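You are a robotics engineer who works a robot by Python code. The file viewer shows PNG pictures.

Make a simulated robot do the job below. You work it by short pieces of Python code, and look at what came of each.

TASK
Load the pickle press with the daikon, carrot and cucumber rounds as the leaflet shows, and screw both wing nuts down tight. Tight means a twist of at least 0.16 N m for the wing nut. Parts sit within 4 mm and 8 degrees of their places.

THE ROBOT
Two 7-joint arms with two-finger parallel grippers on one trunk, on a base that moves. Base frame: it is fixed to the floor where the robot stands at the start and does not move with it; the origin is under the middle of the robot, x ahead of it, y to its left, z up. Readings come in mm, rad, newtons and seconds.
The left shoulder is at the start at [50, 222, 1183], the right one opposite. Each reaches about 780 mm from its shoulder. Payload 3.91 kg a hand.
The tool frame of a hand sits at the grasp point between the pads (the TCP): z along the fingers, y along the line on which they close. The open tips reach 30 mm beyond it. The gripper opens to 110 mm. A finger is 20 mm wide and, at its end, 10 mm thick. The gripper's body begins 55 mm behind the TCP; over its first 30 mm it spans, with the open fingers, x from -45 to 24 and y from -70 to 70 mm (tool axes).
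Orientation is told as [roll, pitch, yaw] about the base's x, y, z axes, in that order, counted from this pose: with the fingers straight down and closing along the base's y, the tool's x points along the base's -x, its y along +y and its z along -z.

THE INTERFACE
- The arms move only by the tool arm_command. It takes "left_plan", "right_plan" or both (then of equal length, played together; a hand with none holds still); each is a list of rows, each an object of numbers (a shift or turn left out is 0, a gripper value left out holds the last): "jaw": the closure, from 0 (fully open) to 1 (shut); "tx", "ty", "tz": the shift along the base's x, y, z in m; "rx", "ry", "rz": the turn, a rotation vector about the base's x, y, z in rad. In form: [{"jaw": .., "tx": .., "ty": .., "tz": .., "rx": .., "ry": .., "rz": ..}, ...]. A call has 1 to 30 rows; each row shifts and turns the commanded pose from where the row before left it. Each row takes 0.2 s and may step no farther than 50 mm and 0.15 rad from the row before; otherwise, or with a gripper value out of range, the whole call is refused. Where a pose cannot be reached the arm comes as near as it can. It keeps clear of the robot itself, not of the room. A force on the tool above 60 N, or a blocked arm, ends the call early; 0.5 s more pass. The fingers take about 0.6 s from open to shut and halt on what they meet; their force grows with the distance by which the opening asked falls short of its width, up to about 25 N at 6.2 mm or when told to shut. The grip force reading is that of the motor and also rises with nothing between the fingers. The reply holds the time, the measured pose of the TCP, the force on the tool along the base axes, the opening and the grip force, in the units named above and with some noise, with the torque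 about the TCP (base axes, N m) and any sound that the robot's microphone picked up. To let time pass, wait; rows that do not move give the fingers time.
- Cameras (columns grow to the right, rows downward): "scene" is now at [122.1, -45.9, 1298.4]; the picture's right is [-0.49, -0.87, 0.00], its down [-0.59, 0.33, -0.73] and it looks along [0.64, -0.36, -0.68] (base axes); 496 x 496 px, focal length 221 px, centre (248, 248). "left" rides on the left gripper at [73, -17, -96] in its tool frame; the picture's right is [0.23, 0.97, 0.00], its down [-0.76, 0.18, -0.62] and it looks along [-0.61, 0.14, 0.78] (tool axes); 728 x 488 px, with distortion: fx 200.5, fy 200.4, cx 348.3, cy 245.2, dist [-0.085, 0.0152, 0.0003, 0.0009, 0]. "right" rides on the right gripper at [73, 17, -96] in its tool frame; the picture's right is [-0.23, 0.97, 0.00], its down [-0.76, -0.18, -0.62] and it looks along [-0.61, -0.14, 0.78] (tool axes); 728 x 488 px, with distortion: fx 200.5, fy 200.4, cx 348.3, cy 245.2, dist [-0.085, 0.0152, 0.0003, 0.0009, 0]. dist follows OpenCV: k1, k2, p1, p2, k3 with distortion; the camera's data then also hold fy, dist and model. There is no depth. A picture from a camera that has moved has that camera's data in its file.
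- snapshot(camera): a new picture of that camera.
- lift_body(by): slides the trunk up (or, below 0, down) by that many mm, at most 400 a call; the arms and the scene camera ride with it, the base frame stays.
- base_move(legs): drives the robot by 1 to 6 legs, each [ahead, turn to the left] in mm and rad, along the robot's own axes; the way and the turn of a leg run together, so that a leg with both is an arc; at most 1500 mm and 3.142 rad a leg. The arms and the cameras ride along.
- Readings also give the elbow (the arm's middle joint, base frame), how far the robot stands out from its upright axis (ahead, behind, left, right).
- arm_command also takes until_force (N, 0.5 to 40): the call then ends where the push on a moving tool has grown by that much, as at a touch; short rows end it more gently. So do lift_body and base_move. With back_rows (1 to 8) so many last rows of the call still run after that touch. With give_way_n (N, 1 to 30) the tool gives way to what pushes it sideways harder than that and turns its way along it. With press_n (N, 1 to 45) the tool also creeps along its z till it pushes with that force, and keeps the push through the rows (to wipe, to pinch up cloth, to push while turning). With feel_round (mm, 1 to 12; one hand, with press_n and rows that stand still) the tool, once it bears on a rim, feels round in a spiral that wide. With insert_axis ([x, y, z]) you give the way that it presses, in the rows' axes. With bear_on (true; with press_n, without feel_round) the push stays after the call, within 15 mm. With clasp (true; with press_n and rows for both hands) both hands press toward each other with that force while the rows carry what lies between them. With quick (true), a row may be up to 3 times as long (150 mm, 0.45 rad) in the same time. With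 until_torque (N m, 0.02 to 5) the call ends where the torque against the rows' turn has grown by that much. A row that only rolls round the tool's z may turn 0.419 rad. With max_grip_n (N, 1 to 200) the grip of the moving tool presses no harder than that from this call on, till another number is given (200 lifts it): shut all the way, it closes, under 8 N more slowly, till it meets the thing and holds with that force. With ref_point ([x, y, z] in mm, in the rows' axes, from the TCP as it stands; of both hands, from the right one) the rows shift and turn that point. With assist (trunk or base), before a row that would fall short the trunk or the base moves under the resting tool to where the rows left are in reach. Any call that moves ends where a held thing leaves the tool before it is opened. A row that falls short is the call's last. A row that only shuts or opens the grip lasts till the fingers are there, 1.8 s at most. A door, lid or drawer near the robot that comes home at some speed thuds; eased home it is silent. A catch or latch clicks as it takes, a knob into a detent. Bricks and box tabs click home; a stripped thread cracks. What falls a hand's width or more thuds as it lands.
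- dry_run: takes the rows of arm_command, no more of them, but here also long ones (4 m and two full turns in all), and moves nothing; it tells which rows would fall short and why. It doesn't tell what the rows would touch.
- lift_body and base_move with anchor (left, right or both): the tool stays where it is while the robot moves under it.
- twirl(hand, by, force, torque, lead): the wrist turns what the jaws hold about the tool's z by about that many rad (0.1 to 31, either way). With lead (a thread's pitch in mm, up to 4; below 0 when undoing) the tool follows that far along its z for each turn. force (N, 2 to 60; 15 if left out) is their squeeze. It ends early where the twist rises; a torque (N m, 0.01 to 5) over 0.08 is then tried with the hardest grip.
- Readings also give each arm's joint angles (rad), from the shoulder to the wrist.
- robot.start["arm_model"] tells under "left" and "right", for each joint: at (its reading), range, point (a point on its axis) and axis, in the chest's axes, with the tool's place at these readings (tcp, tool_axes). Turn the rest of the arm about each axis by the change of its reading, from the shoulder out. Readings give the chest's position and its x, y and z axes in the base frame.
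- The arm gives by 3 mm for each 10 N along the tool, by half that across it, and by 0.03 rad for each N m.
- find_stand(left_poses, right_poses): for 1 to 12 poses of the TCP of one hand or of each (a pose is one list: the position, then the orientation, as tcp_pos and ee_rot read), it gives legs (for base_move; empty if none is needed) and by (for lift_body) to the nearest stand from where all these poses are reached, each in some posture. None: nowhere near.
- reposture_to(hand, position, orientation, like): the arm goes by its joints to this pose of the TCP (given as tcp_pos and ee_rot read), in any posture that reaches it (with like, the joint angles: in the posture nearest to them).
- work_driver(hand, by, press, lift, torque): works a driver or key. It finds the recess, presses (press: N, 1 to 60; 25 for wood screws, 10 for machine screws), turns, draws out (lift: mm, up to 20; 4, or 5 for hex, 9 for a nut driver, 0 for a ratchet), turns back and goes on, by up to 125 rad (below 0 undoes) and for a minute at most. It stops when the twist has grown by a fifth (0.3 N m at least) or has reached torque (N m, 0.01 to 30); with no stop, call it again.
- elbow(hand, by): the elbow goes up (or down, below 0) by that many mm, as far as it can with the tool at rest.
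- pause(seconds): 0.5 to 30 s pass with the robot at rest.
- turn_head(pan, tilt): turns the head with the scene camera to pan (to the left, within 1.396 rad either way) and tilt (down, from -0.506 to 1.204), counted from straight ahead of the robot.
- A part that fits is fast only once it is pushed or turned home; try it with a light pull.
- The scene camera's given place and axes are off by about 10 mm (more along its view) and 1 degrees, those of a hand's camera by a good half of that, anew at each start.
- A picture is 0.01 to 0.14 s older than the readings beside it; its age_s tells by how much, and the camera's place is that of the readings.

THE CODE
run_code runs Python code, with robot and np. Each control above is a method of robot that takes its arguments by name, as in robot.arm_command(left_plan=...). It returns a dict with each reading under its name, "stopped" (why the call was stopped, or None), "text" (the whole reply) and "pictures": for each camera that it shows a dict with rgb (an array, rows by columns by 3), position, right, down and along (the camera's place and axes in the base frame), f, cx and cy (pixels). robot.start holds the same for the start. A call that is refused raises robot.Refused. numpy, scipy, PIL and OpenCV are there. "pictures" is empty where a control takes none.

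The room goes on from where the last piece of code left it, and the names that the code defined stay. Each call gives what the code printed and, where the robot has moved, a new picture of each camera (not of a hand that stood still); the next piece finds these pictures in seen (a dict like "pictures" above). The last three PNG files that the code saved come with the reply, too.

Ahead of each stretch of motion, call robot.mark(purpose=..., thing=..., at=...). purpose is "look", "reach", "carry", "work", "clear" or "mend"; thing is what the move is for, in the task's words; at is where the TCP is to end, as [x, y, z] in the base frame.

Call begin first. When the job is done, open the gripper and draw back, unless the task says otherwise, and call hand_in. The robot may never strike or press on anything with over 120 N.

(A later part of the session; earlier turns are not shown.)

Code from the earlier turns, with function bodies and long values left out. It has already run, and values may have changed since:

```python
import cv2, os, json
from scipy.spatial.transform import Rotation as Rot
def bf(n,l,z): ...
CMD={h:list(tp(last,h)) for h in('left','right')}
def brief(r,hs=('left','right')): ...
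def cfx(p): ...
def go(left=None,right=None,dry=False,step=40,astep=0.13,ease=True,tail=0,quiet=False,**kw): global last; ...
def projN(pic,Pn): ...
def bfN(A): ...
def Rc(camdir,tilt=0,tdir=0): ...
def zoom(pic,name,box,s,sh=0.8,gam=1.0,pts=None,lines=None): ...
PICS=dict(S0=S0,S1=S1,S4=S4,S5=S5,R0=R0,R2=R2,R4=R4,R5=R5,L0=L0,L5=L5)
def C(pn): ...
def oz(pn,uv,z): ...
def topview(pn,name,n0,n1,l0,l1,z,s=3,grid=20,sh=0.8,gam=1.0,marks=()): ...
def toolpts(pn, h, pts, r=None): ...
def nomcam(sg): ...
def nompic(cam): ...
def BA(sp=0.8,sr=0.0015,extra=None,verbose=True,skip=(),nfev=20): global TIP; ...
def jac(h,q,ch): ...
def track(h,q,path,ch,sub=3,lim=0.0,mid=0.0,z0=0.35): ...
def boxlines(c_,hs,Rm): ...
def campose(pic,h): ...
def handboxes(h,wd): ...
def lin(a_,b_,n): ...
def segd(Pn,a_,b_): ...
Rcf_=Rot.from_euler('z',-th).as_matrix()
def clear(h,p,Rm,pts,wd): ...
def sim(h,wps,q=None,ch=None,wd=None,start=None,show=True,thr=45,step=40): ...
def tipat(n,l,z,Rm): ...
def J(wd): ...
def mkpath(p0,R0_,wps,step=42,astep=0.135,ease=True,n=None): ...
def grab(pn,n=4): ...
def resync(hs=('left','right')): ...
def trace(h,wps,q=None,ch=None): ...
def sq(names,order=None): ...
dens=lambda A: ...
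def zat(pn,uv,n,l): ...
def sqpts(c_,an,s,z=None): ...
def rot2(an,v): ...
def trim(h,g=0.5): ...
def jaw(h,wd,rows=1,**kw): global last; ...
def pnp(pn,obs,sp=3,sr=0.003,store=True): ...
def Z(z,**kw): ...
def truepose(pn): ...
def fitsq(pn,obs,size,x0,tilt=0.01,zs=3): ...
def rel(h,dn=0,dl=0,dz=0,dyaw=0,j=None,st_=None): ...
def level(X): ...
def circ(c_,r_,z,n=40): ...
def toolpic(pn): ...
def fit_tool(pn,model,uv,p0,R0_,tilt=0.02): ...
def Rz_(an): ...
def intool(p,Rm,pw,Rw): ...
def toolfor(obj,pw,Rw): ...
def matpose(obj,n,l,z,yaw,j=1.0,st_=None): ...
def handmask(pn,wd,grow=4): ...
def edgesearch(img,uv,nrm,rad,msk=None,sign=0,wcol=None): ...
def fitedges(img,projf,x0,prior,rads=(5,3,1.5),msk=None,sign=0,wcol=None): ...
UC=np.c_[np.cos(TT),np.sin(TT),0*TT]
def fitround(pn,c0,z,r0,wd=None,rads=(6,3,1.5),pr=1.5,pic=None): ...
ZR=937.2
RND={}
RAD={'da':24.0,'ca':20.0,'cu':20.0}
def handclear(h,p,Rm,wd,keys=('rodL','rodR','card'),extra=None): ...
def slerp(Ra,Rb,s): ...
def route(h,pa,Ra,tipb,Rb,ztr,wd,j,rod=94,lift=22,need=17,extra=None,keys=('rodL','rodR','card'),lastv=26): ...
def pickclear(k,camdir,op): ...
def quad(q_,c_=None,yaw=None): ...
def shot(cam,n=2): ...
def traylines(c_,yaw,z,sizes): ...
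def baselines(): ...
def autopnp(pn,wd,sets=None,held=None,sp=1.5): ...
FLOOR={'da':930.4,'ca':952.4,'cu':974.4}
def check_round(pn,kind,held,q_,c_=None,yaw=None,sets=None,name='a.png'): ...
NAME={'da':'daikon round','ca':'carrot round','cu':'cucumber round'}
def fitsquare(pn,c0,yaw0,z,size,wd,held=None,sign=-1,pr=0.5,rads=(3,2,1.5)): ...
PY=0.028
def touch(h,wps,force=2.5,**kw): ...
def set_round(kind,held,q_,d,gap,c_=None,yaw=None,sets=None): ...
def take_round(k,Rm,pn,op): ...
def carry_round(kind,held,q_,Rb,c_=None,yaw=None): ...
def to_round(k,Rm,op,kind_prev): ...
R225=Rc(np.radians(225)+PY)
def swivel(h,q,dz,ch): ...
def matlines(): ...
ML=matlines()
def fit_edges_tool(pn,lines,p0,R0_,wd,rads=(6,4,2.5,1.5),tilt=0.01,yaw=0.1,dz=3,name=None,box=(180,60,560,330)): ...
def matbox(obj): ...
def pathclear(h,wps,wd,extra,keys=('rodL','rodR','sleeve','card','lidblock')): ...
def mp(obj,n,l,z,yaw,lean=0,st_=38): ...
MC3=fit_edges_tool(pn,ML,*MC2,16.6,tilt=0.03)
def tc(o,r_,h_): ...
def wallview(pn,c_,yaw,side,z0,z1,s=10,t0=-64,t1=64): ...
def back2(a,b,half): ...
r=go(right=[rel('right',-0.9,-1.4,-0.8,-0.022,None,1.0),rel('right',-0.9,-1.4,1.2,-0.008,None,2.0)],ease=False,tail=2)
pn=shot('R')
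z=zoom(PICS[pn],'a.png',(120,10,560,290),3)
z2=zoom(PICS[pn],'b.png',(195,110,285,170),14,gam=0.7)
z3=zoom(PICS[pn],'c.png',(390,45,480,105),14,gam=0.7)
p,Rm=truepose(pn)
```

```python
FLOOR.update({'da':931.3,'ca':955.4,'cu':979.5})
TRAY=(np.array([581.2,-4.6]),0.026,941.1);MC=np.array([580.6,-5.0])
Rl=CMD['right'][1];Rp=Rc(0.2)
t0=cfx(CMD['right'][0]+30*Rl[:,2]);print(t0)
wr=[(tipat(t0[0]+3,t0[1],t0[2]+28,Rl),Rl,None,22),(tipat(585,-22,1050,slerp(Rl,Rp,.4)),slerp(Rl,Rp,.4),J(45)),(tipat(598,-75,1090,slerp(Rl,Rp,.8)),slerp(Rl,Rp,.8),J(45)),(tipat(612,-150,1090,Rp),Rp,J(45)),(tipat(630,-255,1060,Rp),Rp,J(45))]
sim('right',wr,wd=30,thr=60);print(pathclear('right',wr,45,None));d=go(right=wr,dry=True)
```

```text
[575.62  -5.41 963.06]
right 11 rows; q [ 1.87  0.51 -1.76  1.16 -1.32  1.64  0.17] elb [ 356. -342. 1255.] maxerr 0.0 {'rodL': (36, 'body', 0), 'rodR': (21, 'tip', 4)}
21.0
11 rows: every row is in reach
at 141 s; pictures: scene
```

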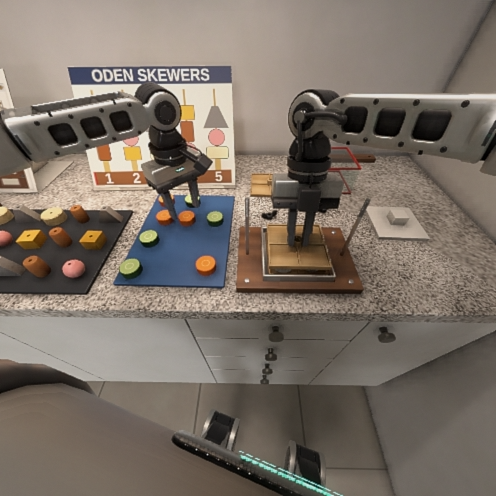

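```python
robot.mark(purpose='clear',thing='second mat',at=[float(x) for x in wr[-1][0]])
go(right=[rel('right',0.2,0.2,0,0.009,None,2)],ease=False,quiet=True)
last=robot.arm_command(right_plan=[{'jaw':J(30)}])
pnr=shot('R')
r=go(right=wr)
robot.mark(purpose="reach",thing=NAME['ca'],at=tipat(*RND['ca2'],925.5,R225).tolist())
held,pn=take_round('ca2',R225,shot('L'),52)
zoom(PICS[pnr],'a.png',(120,10,560,290),3);
```

```text
right cf [ 630.6 -255.8 1090.1] rpy [-0.002, 0.004, 3.338] F [-0.6, 0.2, -0.4] T [0.02, -0.02, 0.0] w 44.7 gf 0.0 q [1.854, 0.513, -1.724, 1.166, -1.34, 1.653, 0.178] elb [ 359. -343. 1252.]
t 145.0 chestz 1179.6 stopped None ["right joints allow a turn about the tool's z of: [2.793, -3.142]", 'stops so far: 1']
ca2 seen [683.8 250.5  19.4] 64 offset [-2.7 -0. ]
held [ 0.7  0.1 16.6] 35 19.8 w 38.3 11.8
at 148 s; pictures: scene, right, left, a.png
```

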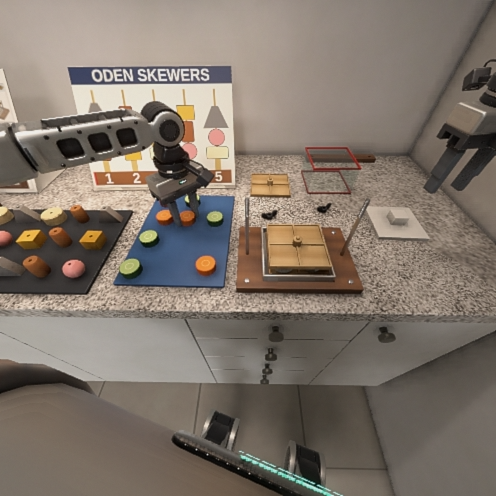

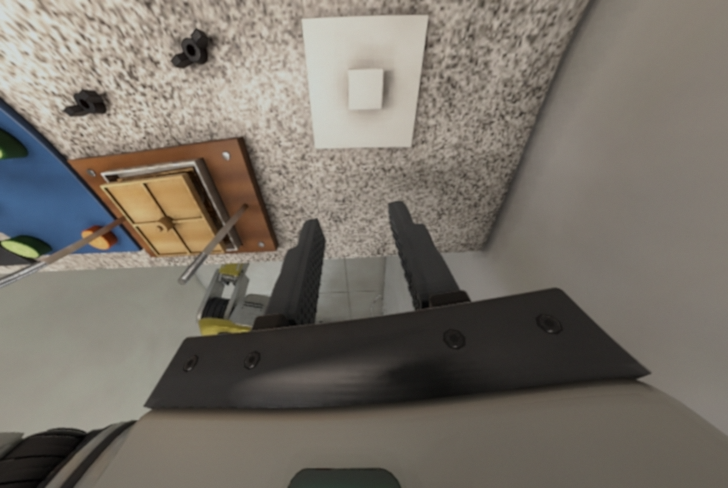

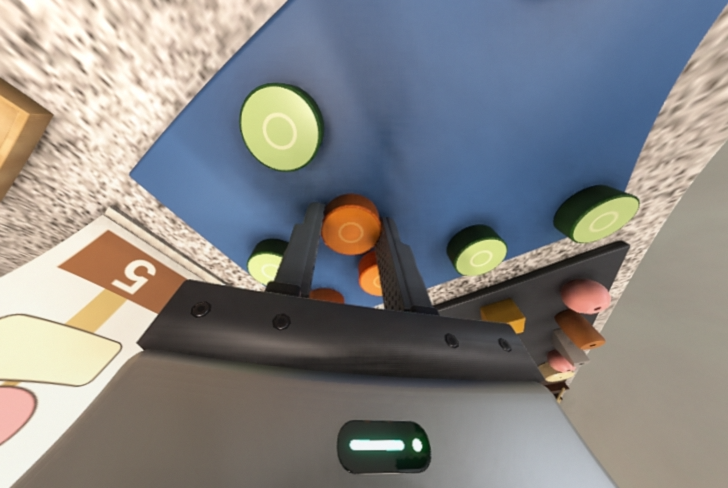

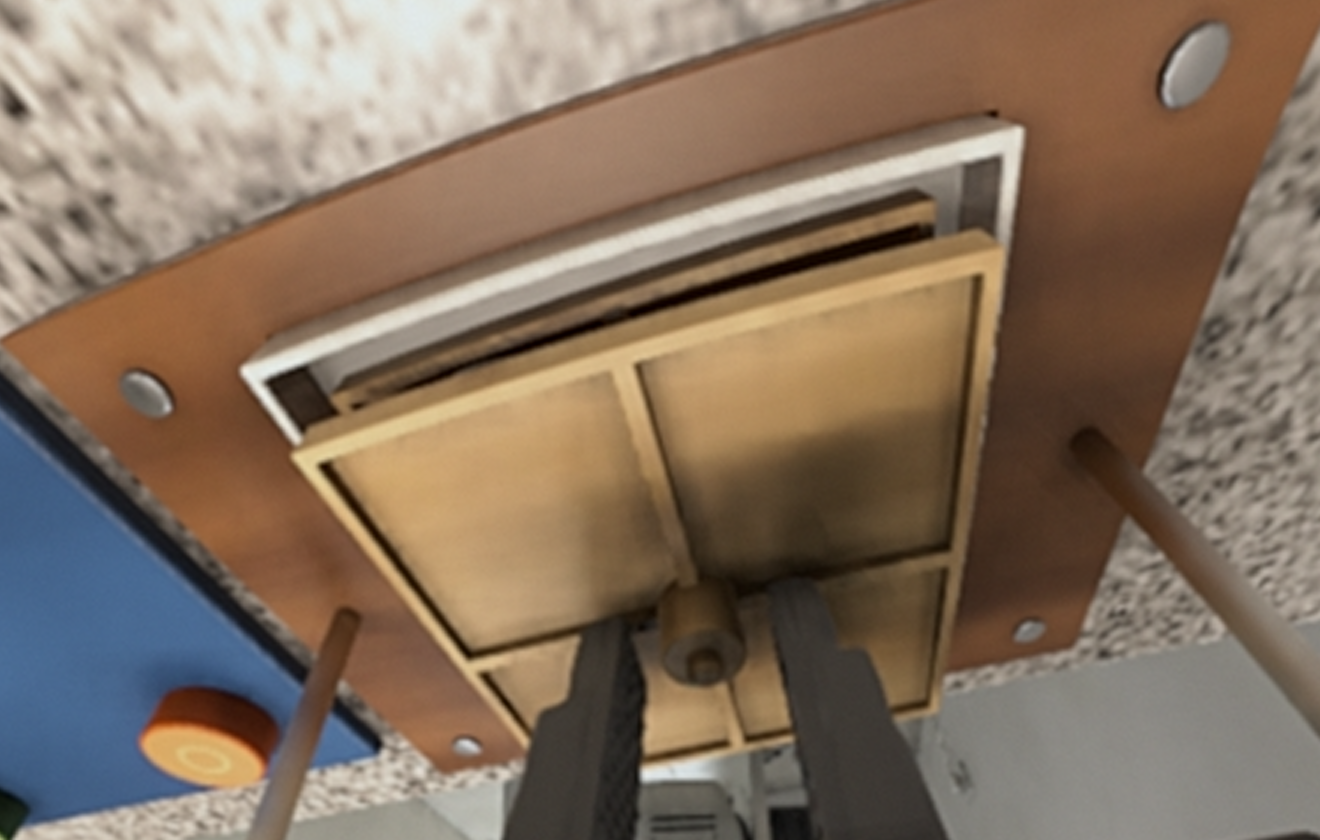

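```python
def fitmat(pn,c0,yaw0,z,wd,held=None,occl=(),rads=(4,2.5,1.5),name=None,box=(130,50,570,320)):
    Pn,Tn,On,sg=ML;msk=handmask(pn,wd);pic=C(pn)
    if held is not None:
        tpic=toolpic(pn);cc,rr,hh=held;uv=np.vstack([projN(tpic,cc+(rr+2)*UC+[0,0,dz]) for dz in(0,hh)]);cv2.fillConvexPoly(msk,cv2.convexHull(uv.astype(np.int32)),255)
    for cc,rr,za,zb in list(occl)+[(c0,10,z-3,z+18)]:
        uv=np.vstack([projN(pic,bfN(np.r_[cc,zz]+(rr+1.5)*UC)) for zz in(za,zb)]);cv2.fillConvexPoly(msk,cv2.convexHull(uv.astype(np.int32)),255)
    def pf(x):
        Q=Rot.from_euler('z',x[2]).as_matrix();A=Pn@Q.T+np.r_[x[:2],z+x[3]]
        return projN(pic,bfN(A)),projN(pic,bfN(A+0.3*Tn@Q.T)),projN(pic,bfN(A+0.3*On@Q.T))
    x,n_,N=fitedges(pic['rgb'],pf,np.r_[c0,yaw0,0],[3,3,.03,0.7],rads,msk,sg)
    if name: zoom(PICS[pn],name,box,3,gam=0.7,pts=list(pf(x)[0]))
    print('mat fit',x[:2].round(1),round(x[2],3),'dz',round(x[3],1),n_,'/',N);return x,n_
pn,tipz=carry_round('ca',held,'BL',R225)
autopnp(pn,40,[baselines(),traylines(*TRAY,[(135.6,-1)])],(held,20,18))
x,n_=fitmat(pn,MC,PY,958.8,40,(held,20,18),name='a.png')
p,Rt_=truepose(pn);now=cfx(p+Rt_@held);print(now,quad('BL',x[:2],x[2])-now[:2])
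```

```text
route (670, 20, 20) len 254 min clear 9.1 ends 9.1
left 10 rows; q [ 1.56  0.43 -1.48  1.61  1.56 -1.66  2.26] elb [ 554.  307. 1177.] maxerr 0.0 {'rodL': (9, 'body', 9)}
10 rows: every row is in reach
trim left [ 2.   0.7 -0.2] [ 0.31 -0.21  0.15]
L66 dp [-0.3  0.  -1.8] [-0.05 -0.01 -0.09] 49 / 160
mat fit [581.2  -5.7] 0.031 dz -1.0 137 / 200
[610.23  24.7  994.56] [-1.53 -1.15]
at 150 s; pictures: scene, left, a.png
```

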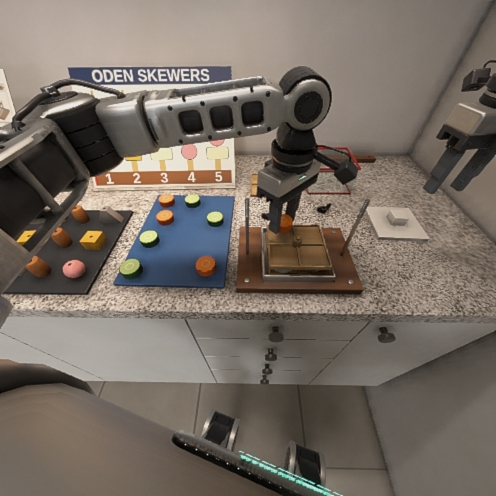

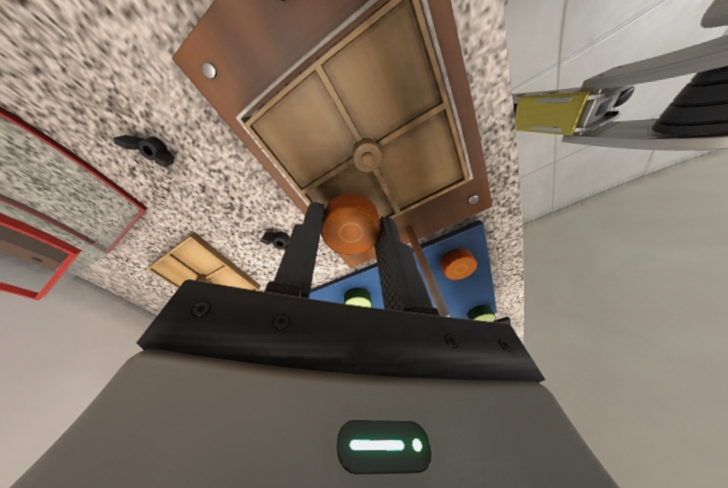

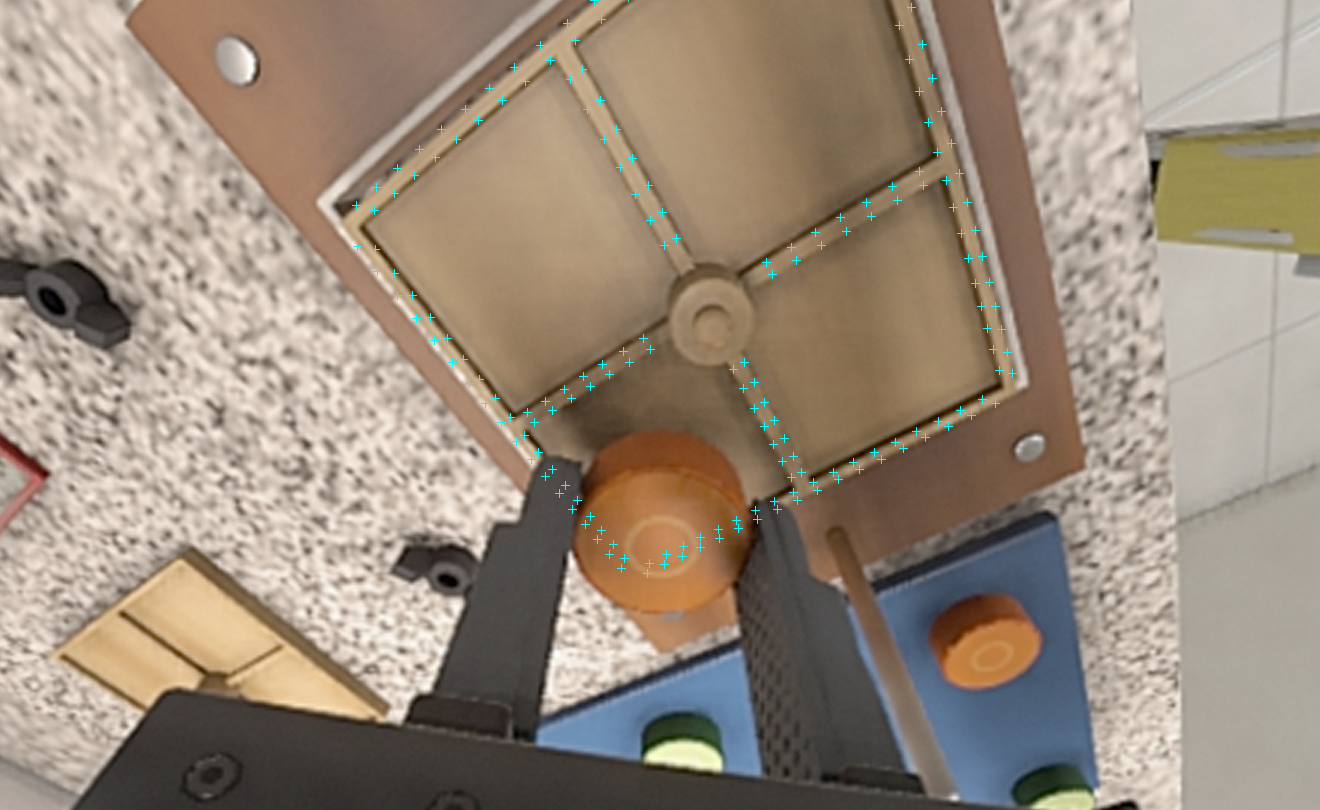

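```python
RIM={'ca':958.3,'cu':982.3};PLACED={'ca':[],'cu':[]};MYAW=0.03
def meas(pn,kind,held,q_,name=None):
    autopnp(pn,40,[baselines()],(held,20,18))
    x,n_=fitmat(pn,MC,MYAW,RIM[kind],40,(held,20,18),[(quad(k,MC,MYAW),20,FLOOR[kind],FLOOR[kind]+18) for k in PLACED[kind]],name=name)
    assert n_>45,'poor mat fit'
    p,Rt_=truepose(pn);now=cfx(p+Rt_@held);d=quad(q_,x[:2],x[2])-now[:2];gap=now[2]-18-(RIM[kind]+x[3]-3.2)
    print('shift',d.round(1),'gap',round(gap,1));return d,gap
def set2(kind,held,q_,d,gap):
    z0=CMD['left'][0][2]
    r=touch('left',[rel('left',d[0],d[1],-5,0,None,5),rel('left',d[0],d[1],-gap-3.5,0,None,4.8)])
    print('sank',round(z0-CMD['left'][0][2],1),'of',round(gap,1),'F',r['left_force'],'stopped',bool(r['stopped']))
    assert abs(z0-CMD['left'][0][2]-gap)<2.8,'touched at the wrong height'
    pn=shot('L');e,g=meas(pn,kind,held,q_)
    if np.linalg.norm(e)>2.0:
        go(left=[rel('left',e[0]*.9,e[1]*.9,0.3)],quiet=True,ease=False);print('slid');meas(shot('L'),kind,held,q_)
    robot.mark(purpose="clear",thing=NAME[kind],at=(CMD['left'][0]+[0,0,22]).tolist())
    r=robot.arm_command(left_plan=[{'jaw':J(48)}],max_grip_n=200);globals()['last']=r;PLACED[kind].append(q_)
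    return shot('L')
d,gap=meas(pn,'ca',held,'BL')
pr=set2('ca',held,'BL',d*0.6,gap)
print([(k,[round(pickclear(k,np.radians(a),52),1) for a in (135,180,225)]) for k in RND])
```

```text
L66 dp [0. 0. 0.] [0. 0. 0.] 0 / 88
mat fit [581.4  -5.6] 0.032 dz 1.3 139 / 200
shift [-1.5 -1.1] gap 22.0
sank 22.8 of 22.0 F [0.2, 0.6, 0.9] stopped True
L67 dp [0. 0. 0.] [0. 0. 0.] 0 / 88
mat fit [581.3  -5. ] 0.031 dz 0.8 117 / 200
shift [-0.9  0.9] gap 0.2
Traceback (most recent call last):
  File "code106", line 21, in <module>
    print([(k,[round(pickclear(k,np.radians(a),52),1) for a in (135,180,225)]) for k in RND])
               ~~~~~^^^^^^^^^^^^^^^^^^^^^^^^^^^^^^^^^
TypeError: type tuple doesn't define __round__ method
at 152 s; pictures: scene, left
```

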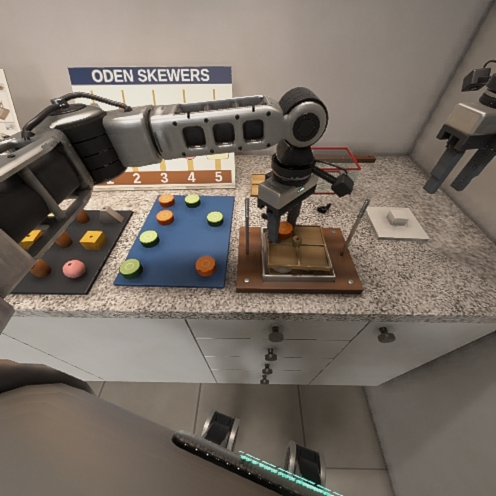

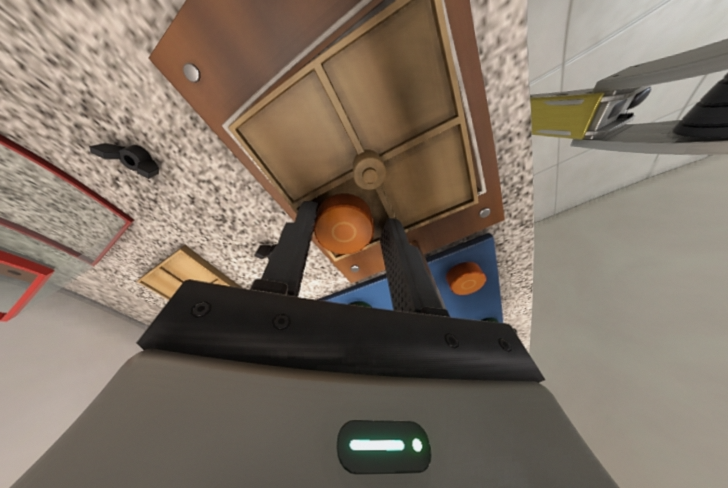

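```python
def lies(pn,kind,q_,wd,name=None):
    x,n_=fitmat(pn,MC,MYAW,RIM[kind],wd,None,[(quad(k,MC,MYAW),21,FLOOR[kind],FLOOR[kind]+18) for k in PLACED[kind]])
    zt=RIM[kind]+x[3]-3.2+18;tg=quad(q_,x[:2],x[2]);y,m=fitround(pn,tg,zt,19.6,wd);print(q_,'lies off by',(y[:2]-tg).round(1),'r',round(y[2],1),m)
    if name: zoom(PICS[pn],name,(260,130,460,300),6,gam=0.7,lines=[projN(C(pn),bfN(circ(y,y[2],zt))),projN(C(pn),bfN(circ(tg,3,zt)))])
    return y[:2]-tg
lies(pr,'ca','BL',48,'a.png');print(last['left_grip_width'],cfx(campose(PICS['L67'],'left')[0]),cfx(campose(PICS[pr],'left')[0]))
zoom(PICS['L67'],'b.png',(260,130,460,300),6,gam=0.7);
```

```text
mat fit [582.   -4.7] -0.022 dz 1.0 116 / 200
BL lies off by [ 3.1 -1.9] r 18.9 32
48.3 [610.17  23.81 990.69] [610.03  23.82 990.75]
at 152 s; pictures: a.png, b.png
```

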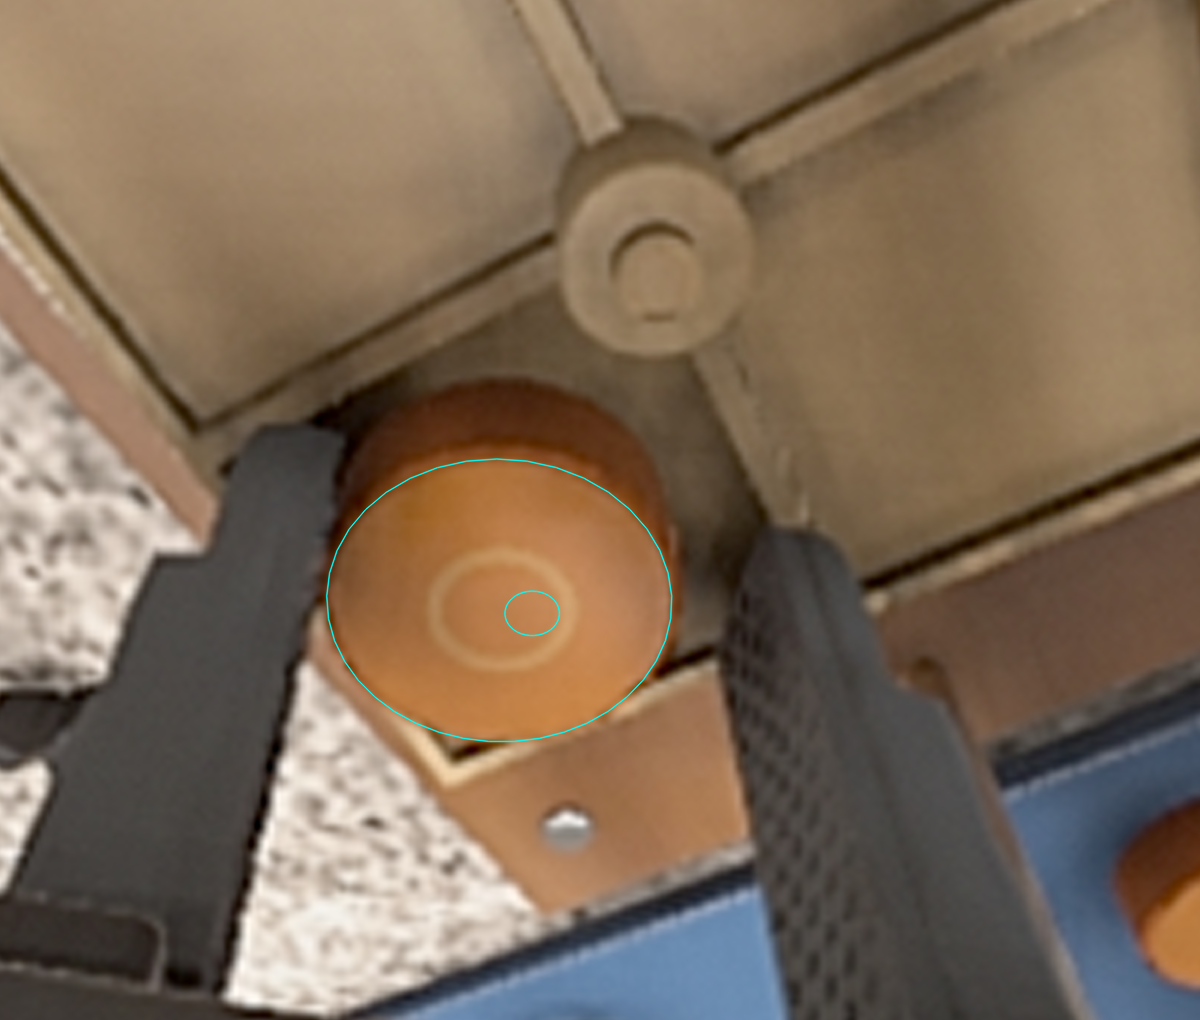

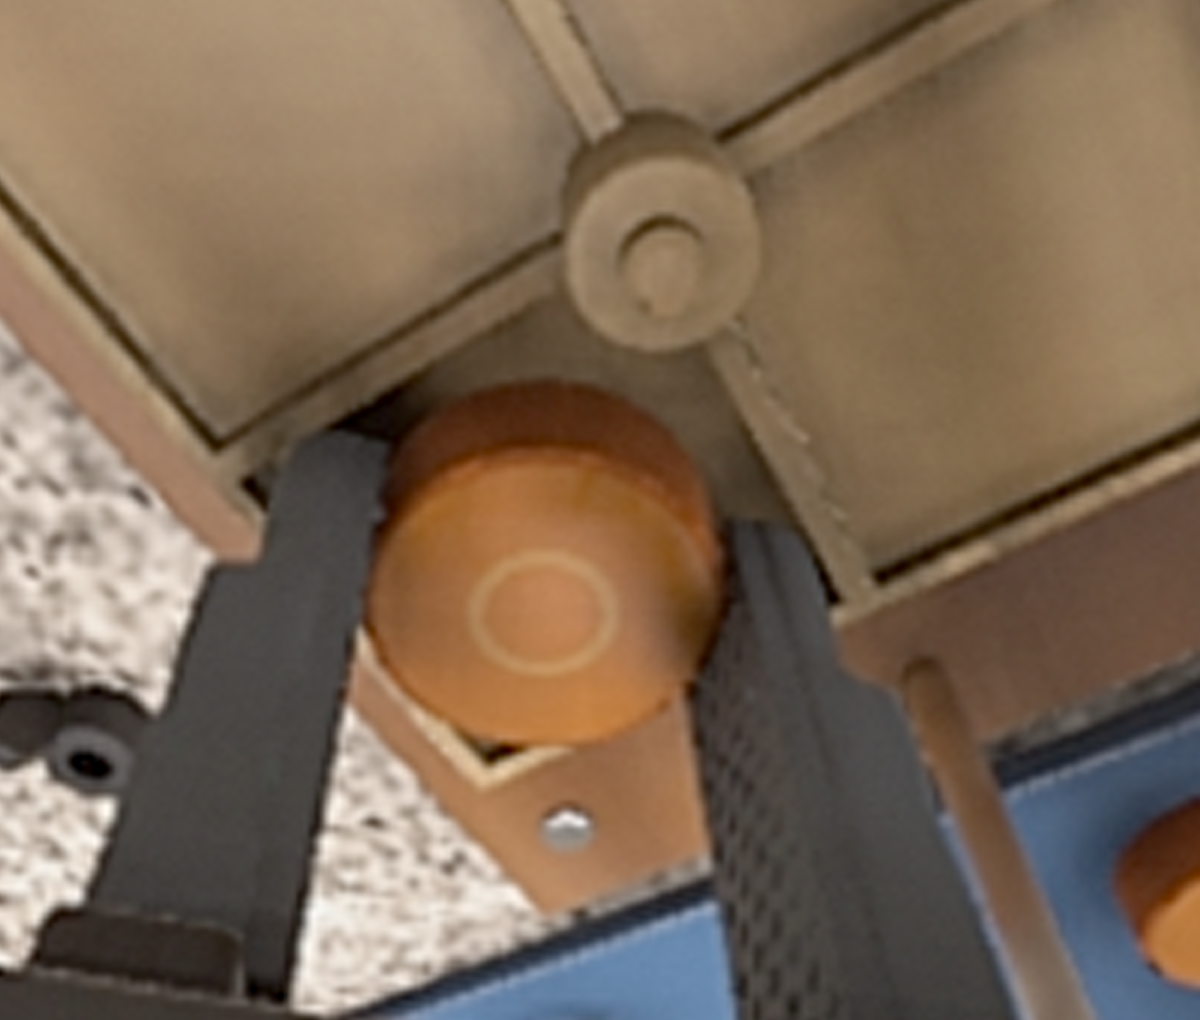

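```python
robot.mark(purpose='mend',thing=NAME['ca'],at=[float(x) for x in CMD['left'][0]])
r=robot.arm_command(left_plan=[{'jaw':1.0},{'tx':0.0},{'tx':0.0}],max_grip_n=5);last=r;brief(r,['left']);print(r['left_mean force'])
pn=shot('L');PLACED['ca']=[]
x,n_=fitmat(pn,MC,0.0,RIM['ca'],40,(held,20,18))
y,m=fitround(pn,quad('BL'),RIM['ca']+x[3]+14.8,19.6,39);print(y[:2]-quad('BL',x[:2],x[2]),m)
zoom(PICS[pn],'b.png',(260,130,460,300),6,gam=0.7);
```

```text
left cf [610.2  24.1 989.8] rpy [-0.001, -0.006, 0.815] F [-0.2, -0.7, 0.0] T [0.01, 0.0, 0.0] w 38.9 gf 6.1 q [1.499, 0.422, -1.477, 1.607, 1.504, -1.642, 2.262] elb [ 553.  309. 1163.]
t 153.8 chestz 1181.1 stopped None ["left joints allow a turn about the tool's z of: [5.236, -0.698]", 'stops so far: 1']
[0.0, 0.03, 0.12]
mat fit [581.3  -4. ] -0.009 dz 1.0 112 / 200
[ 0.34 -0.48] 28
at 154 s; pictures: scene, left, b.png
```

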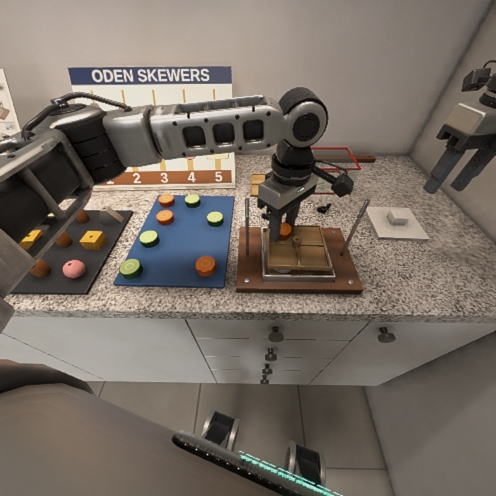

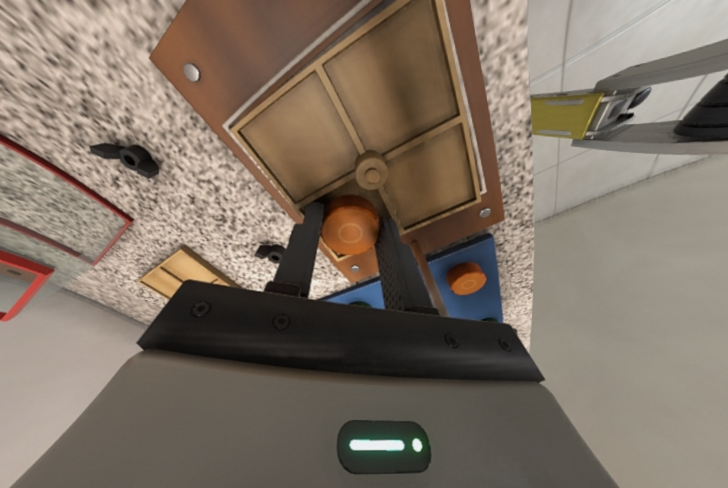

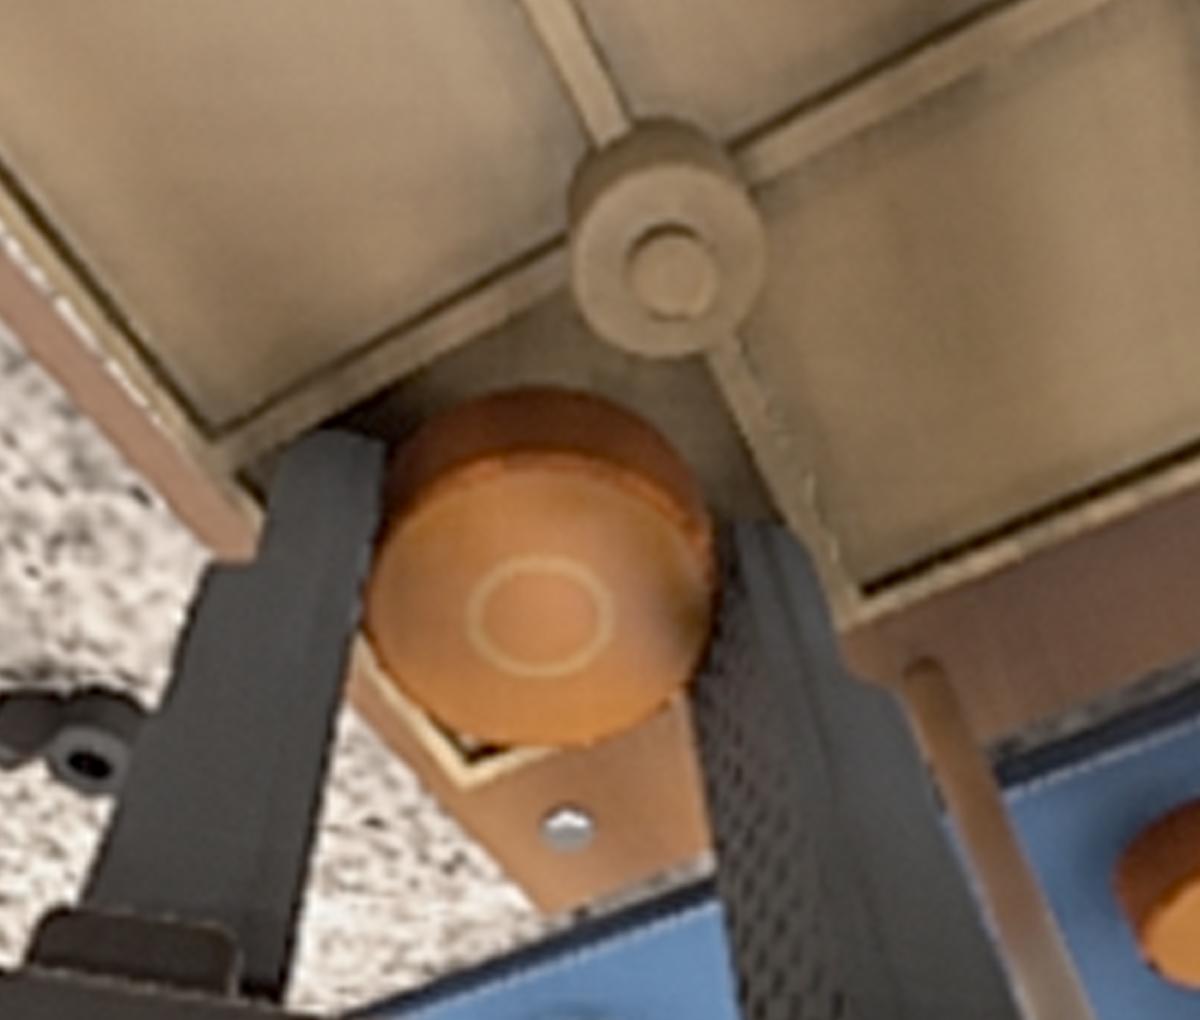

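```python
r=go(left=[rel('left',0,0,-0.6,0,None,1),rel('left',-1.3,0.9,-0.6,0.035,None,1.0),rel('left',-1.3,0.9,-0.1,0.035,None,1.0)],ease=False,tail=2);print(r['left_mean force'])
pn=shot('L')
x,n_=fitmat(pn,MC,0.015,RIM['ca'],40,(held,20,18))
y,m=fitround(pn,quad('BL'),RIM['ca']+x[3]+14.8,19.6,39);print(y[:2]-quad('BL',x[:2],x[2]),m)
zoom(PICS[pn],'b.png',(260,130,460,300),6,gam=0.7);
```

```text
left cf [610.   23.  990.2] rpy [0.0, -0.007, 0.85] F [0.7, -0.3, 2.7] T [0.03, 0.0, 0.01] w 38.9 gf 6.2 q [1.497, 0.428, -1.473, 1.616, 1.503, -1.642, 2.299] elb [ 556.  306. 1163.]
t 154.9 chestz 1181.2 stopped None ["left joints allow a turn about the tool's z of: [5.236, -0.698]", 'stops so far: 1']
[0.94, -0.96, 2.58]
mat fit [579.3  -4.8] 0.0 dz 1.9 116 / 200
[-0.4   0.13] 27
at 155 s; pictures: scene, b.png
```

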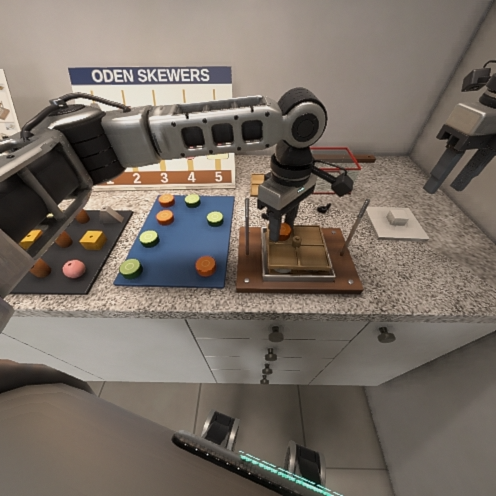

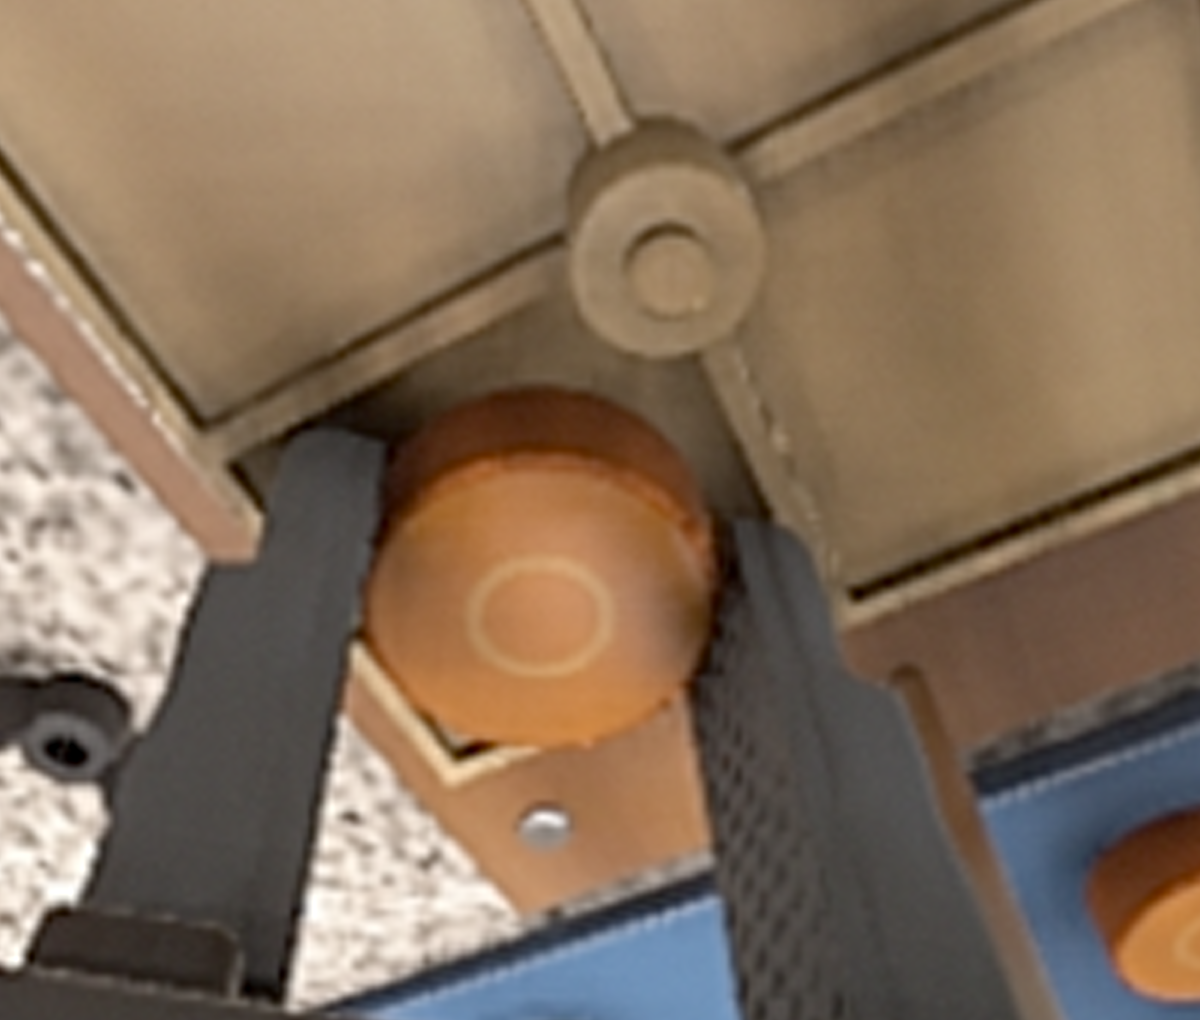

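```python
robot.mark(purpose='clear',thing=NAME['ca'],at=[float(x) for x in CMD['left'][0]+[0,0,22]])
go(left=[rel('left',0.3,-0.2,0.8,0,None,1)],ease=False,quiet=True)
last=robot.arm_command(left_plan=[{'jaw':J(44)}]);brief(last,['left'])
pn=shot('L');PLACED['ca']=['BL'];MYAW=0.0
autopnp(pn,44,[traylines(*TRAY,[(135.6,-1)])],(held,20,18))
lies(pn,'ca','BL',44,'a.png');
```

```text
left cf [609.4  24.6 991.6] rpy [0.0, -0.007, 0.848] F [0.1, 0.2, -0.4] T [0.0, 0.0, 0.04] w 43.8 gf 0.1 q [1.497, 0.424, -1.475, 1.613, 1.503, -1.644, 2.297] elb [ 555.  301. 1163.]
t 155.9 chestz 1181.1 stopped None ["left joints allow a turn about the tool's z of: [5.236, -0.698]", 'stops so far: 1']
L71 dp [ 0.5 -0.6 -0.4] [-0.06 -0.02 -0.01] 36 / 72
mat fit [581.5  -4.9] 0.002 dz -0.4 110 / 200
BL lies off by [-0.9 -0.1] r 19.2 39
at 156 s; pictures: scene, left, a.png
```

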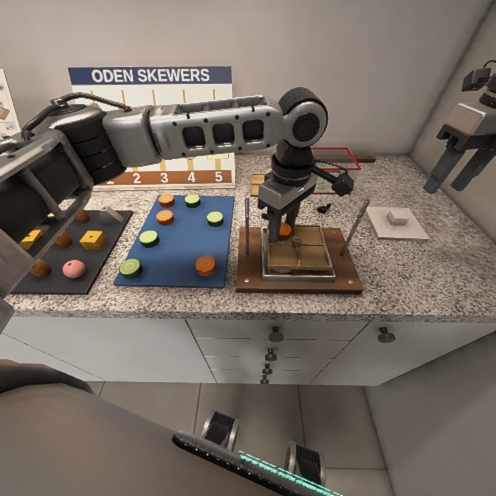

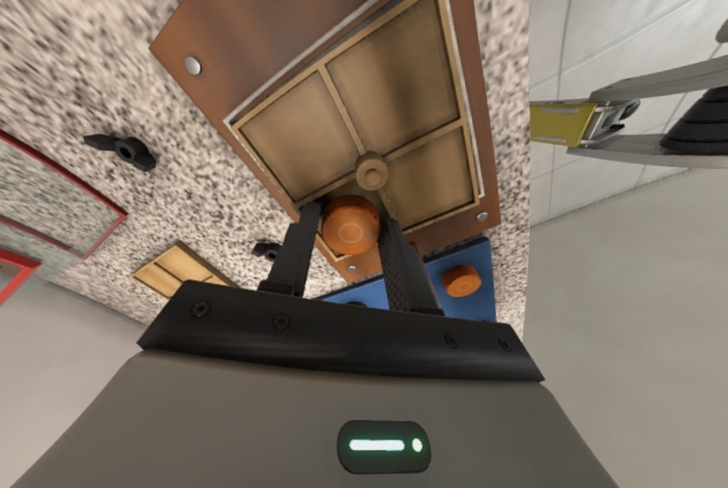

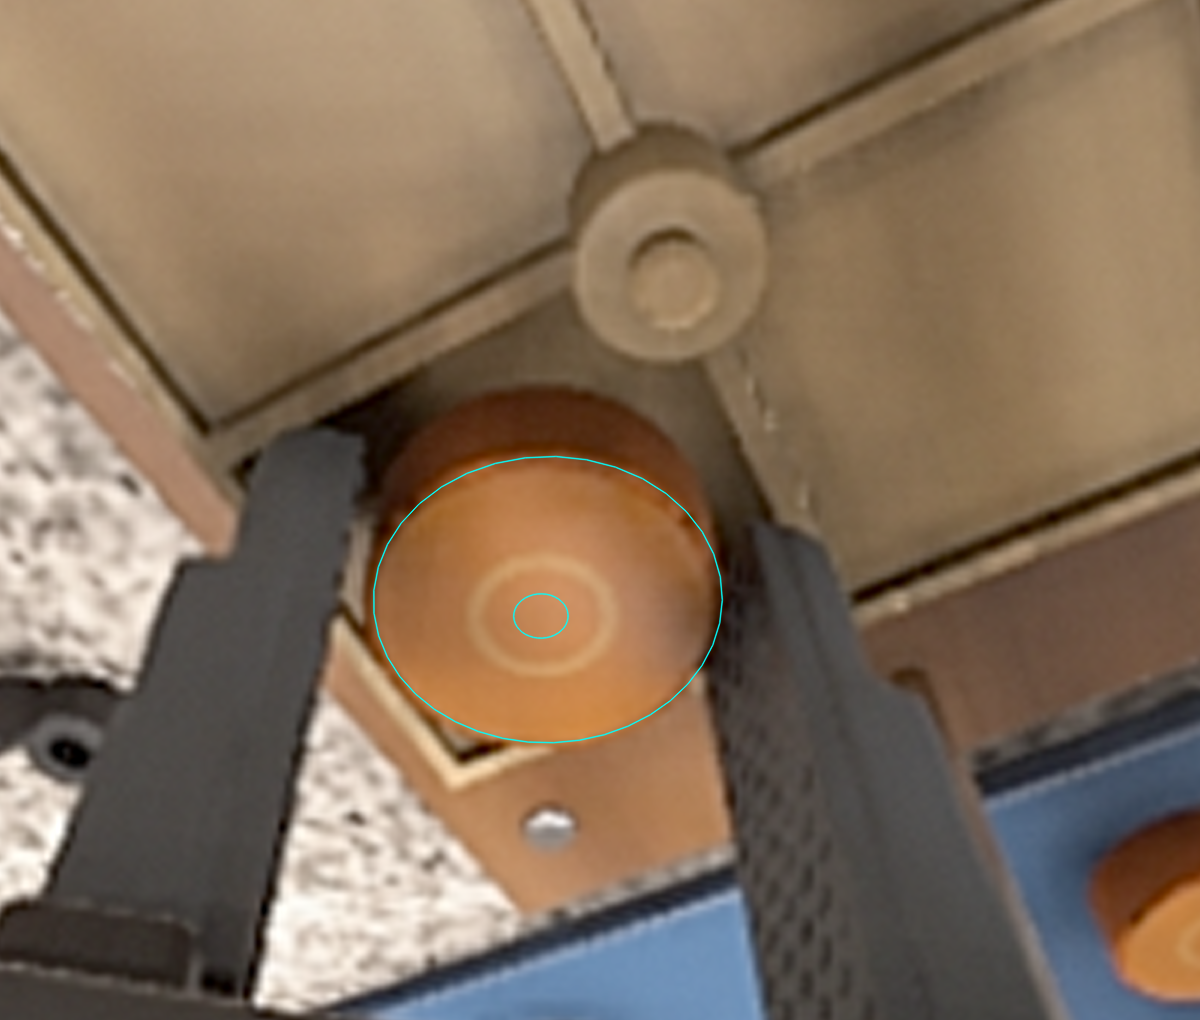

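```python
def take_round(k,Rm,pn,op,tz=927.4):
    r0=RAD[k[:2]];rf=r0-0.9;x,n_=fitround(pn,RND[k],ZR,rf,op);p=cfx(campose(PICS[pn],'left')[0]);d=x[:2]-p[:2]
    print(k,'seen',x.round(1),n_,'offset',d.round(1))
    assert n_>35 and np.linalg.norm(x[:2]-RND[k])<4.5,'round not where expected'
    c_=cfx(CMD['left'][0]);t=c_[:2]+0.7*d
    go(left=[(tipat(*t,941,Rm),Rm,J(op),14),(tipat(*t,tz,Rm),Rm,J(op),14)],quiet=True,ease=False)
    r=robot.arm_command(left_plan=[{'jaw':1.0}],max_grip_n=9);globals()['last']=r;pn=shot('L');p,Rt_=campose(PICS[pn],'left')
    x,n_=fitround(pn,cfx(p),ZR,rf,r['left_grip_width']);held=Rt_.T@(bf(x[0],x[1],ZR)-p)
    print('held',held.round(1),n_,round(x[2],1),'w',r['left_grip_width'],r['left_finger_force']);assert abs(r['left_grip_width']-2*r0)<4
    del RND[k];return held,pn
def meas(pn,kind,held,q_,name=None):
    autopnp(pn,40,[traylines(*TRAY,[(135.6,-1)])],(held,20,18)) if kind=='ca' else None
    x,n_=fitmat(pn,MC,MYAW,RIM[kind],40,(held,20,18),[(quad(k,MC,MYAW),20,FLOOR[kind],FLOOR[kind]+18) for k in PLACED[kind]],name=name)
    assert n_>45,'poor mat fit'
    p,Rt_=truepose(pn);now=cfx(p+Rt_@held);d=quad(q_,x[:2],x[2])-now[:2];gap=now[2]-18-(RIM[kind]+x[3]-3.4)
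    print('shift',d.round(1),'gap',round(gap,1));return d,gap
def set2(kind,held,q_,d,gap,release=True):
    z0=CMD['left'][0][2]
    r=touch('left',[rel('left',d[0],d[1],-5,0,None,5),rel('left',d[0],d[1],-gap-3.5,0,None,4.8)],2.0)
    print('sank',round(z0-CMD['left'][0][2],1),'of',round(gap,1),'F',r['left_force'],'stopped',bool(r['stopped']))
    assert abs(z0-CMD['left'][0][2]-gap)<2.8,'touched at the wrong height'
    pn=shot('L');e,g=meas(pn,kind,held,q_)
    if np.linalg.norm(e)>2.0:
        go(left=[rel('left',e[0]*.8,e[1]*.8,0.6)],quiet=True,ease=False);print('slid');meas(shot('L'),kind,held,q_)
    if release: return letgo(kind,q_)
def letgo(kind,q_):
    robot.mark(purpose="clear",thing=NAME[kind],at=(CMD['left'][0]+[0,0,22]).tolist())
    r=robot.arm_command(left_plan=[{'jaw':J(44.5)}]);globals()['last']=r;PLACED[kind].append(q_)
    pn=shot('L');e=lies(pn,kind,q_,44.5,'a.png');return pn,e
print({k:[pickclear(k,np.radians(a),52) for a in (135,225)] for k in RND})
pn=to_round('ca3',R225,52,'ca')
held,pn=take_round('ca3',R225,pn,52)
pn,tipz=carry_round('ca',held,'FR',R225,MC,MYAW)
d,gap=meas(pn,'ca',held,'FR','b.png')
```

```text
{'ca1': [(np.float64(88.9), np.float64(36.1)), (np.float64(89.5), np.float64(25.5))], 'ca3': [(np.float64(13.6), np.float64(106.2)), (np.float64(19.1), np.float64(107.2))], 'ca4': [(np.float64(13.6), np.float64(39.8)), (np.float64(18.7), np.float64(41.3))], 'cu1': [(np.float64(35.7), np.float64(167.6)), (np.float64(28.1), np.float64(157.0))], 'cu2': [(np.float64(32.2), np.float64(149.4)), (np.float64(19.1), np.float64(119.7))], 'cu3': [(np.float64(40.2), np.float64(74.3)), (np.float64(70.5), np.float64(30.6))], 'cu4': [(np.float64(19.1), np.float64(44.8)), (np.float64(18.7), np.float64(45.8))]}
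route (670, 20, 20) len 309 min clear 6.7 ends 6.7
left 12 rows; q [ 1.46  1.13 -1.46  1.65  1.52 -1.59  1.6 ] elb [ 467.  493. 1167.] maxerr 0.0 {'rodL': (8, 'body', 0)}
12 rows: every row is in reach
trim left [0.1 0.  1.3] [ 0.3  -0.19 -0.01]
ca3 seen [685.1 303.2  19.5] 68 offset [0.  0.8]
held [ 0.6 -0.  19. ] 39 19.6 w 38.2 7.0
route (655, 20, 45) len 388 min clear 13.2 ends 13.2
left 13 rows; q [ 1.56  0.25 -1.48  1.63  1.56 -1.66  2.46] elb [ 555.  255. 1180.] maxerr 0.0 {'rodL': (25, 'body', 9), 'rodR': (13, 'body', 12)}
13 rows: every row is in reach
trim left [ 1.1 -1.1 -4.2] [0.24 0.1  0.12]
L74 dp [-0.5  1.5  0.4] [-0.88 -0.4  -0.05] 45 / 72
mat fit [582.2  -3.9] 0.002 dz -0.1 50 / 200
shift [0.6 2. ] gap 19.5
at 164 s; pictures: scene, left, b.png
```

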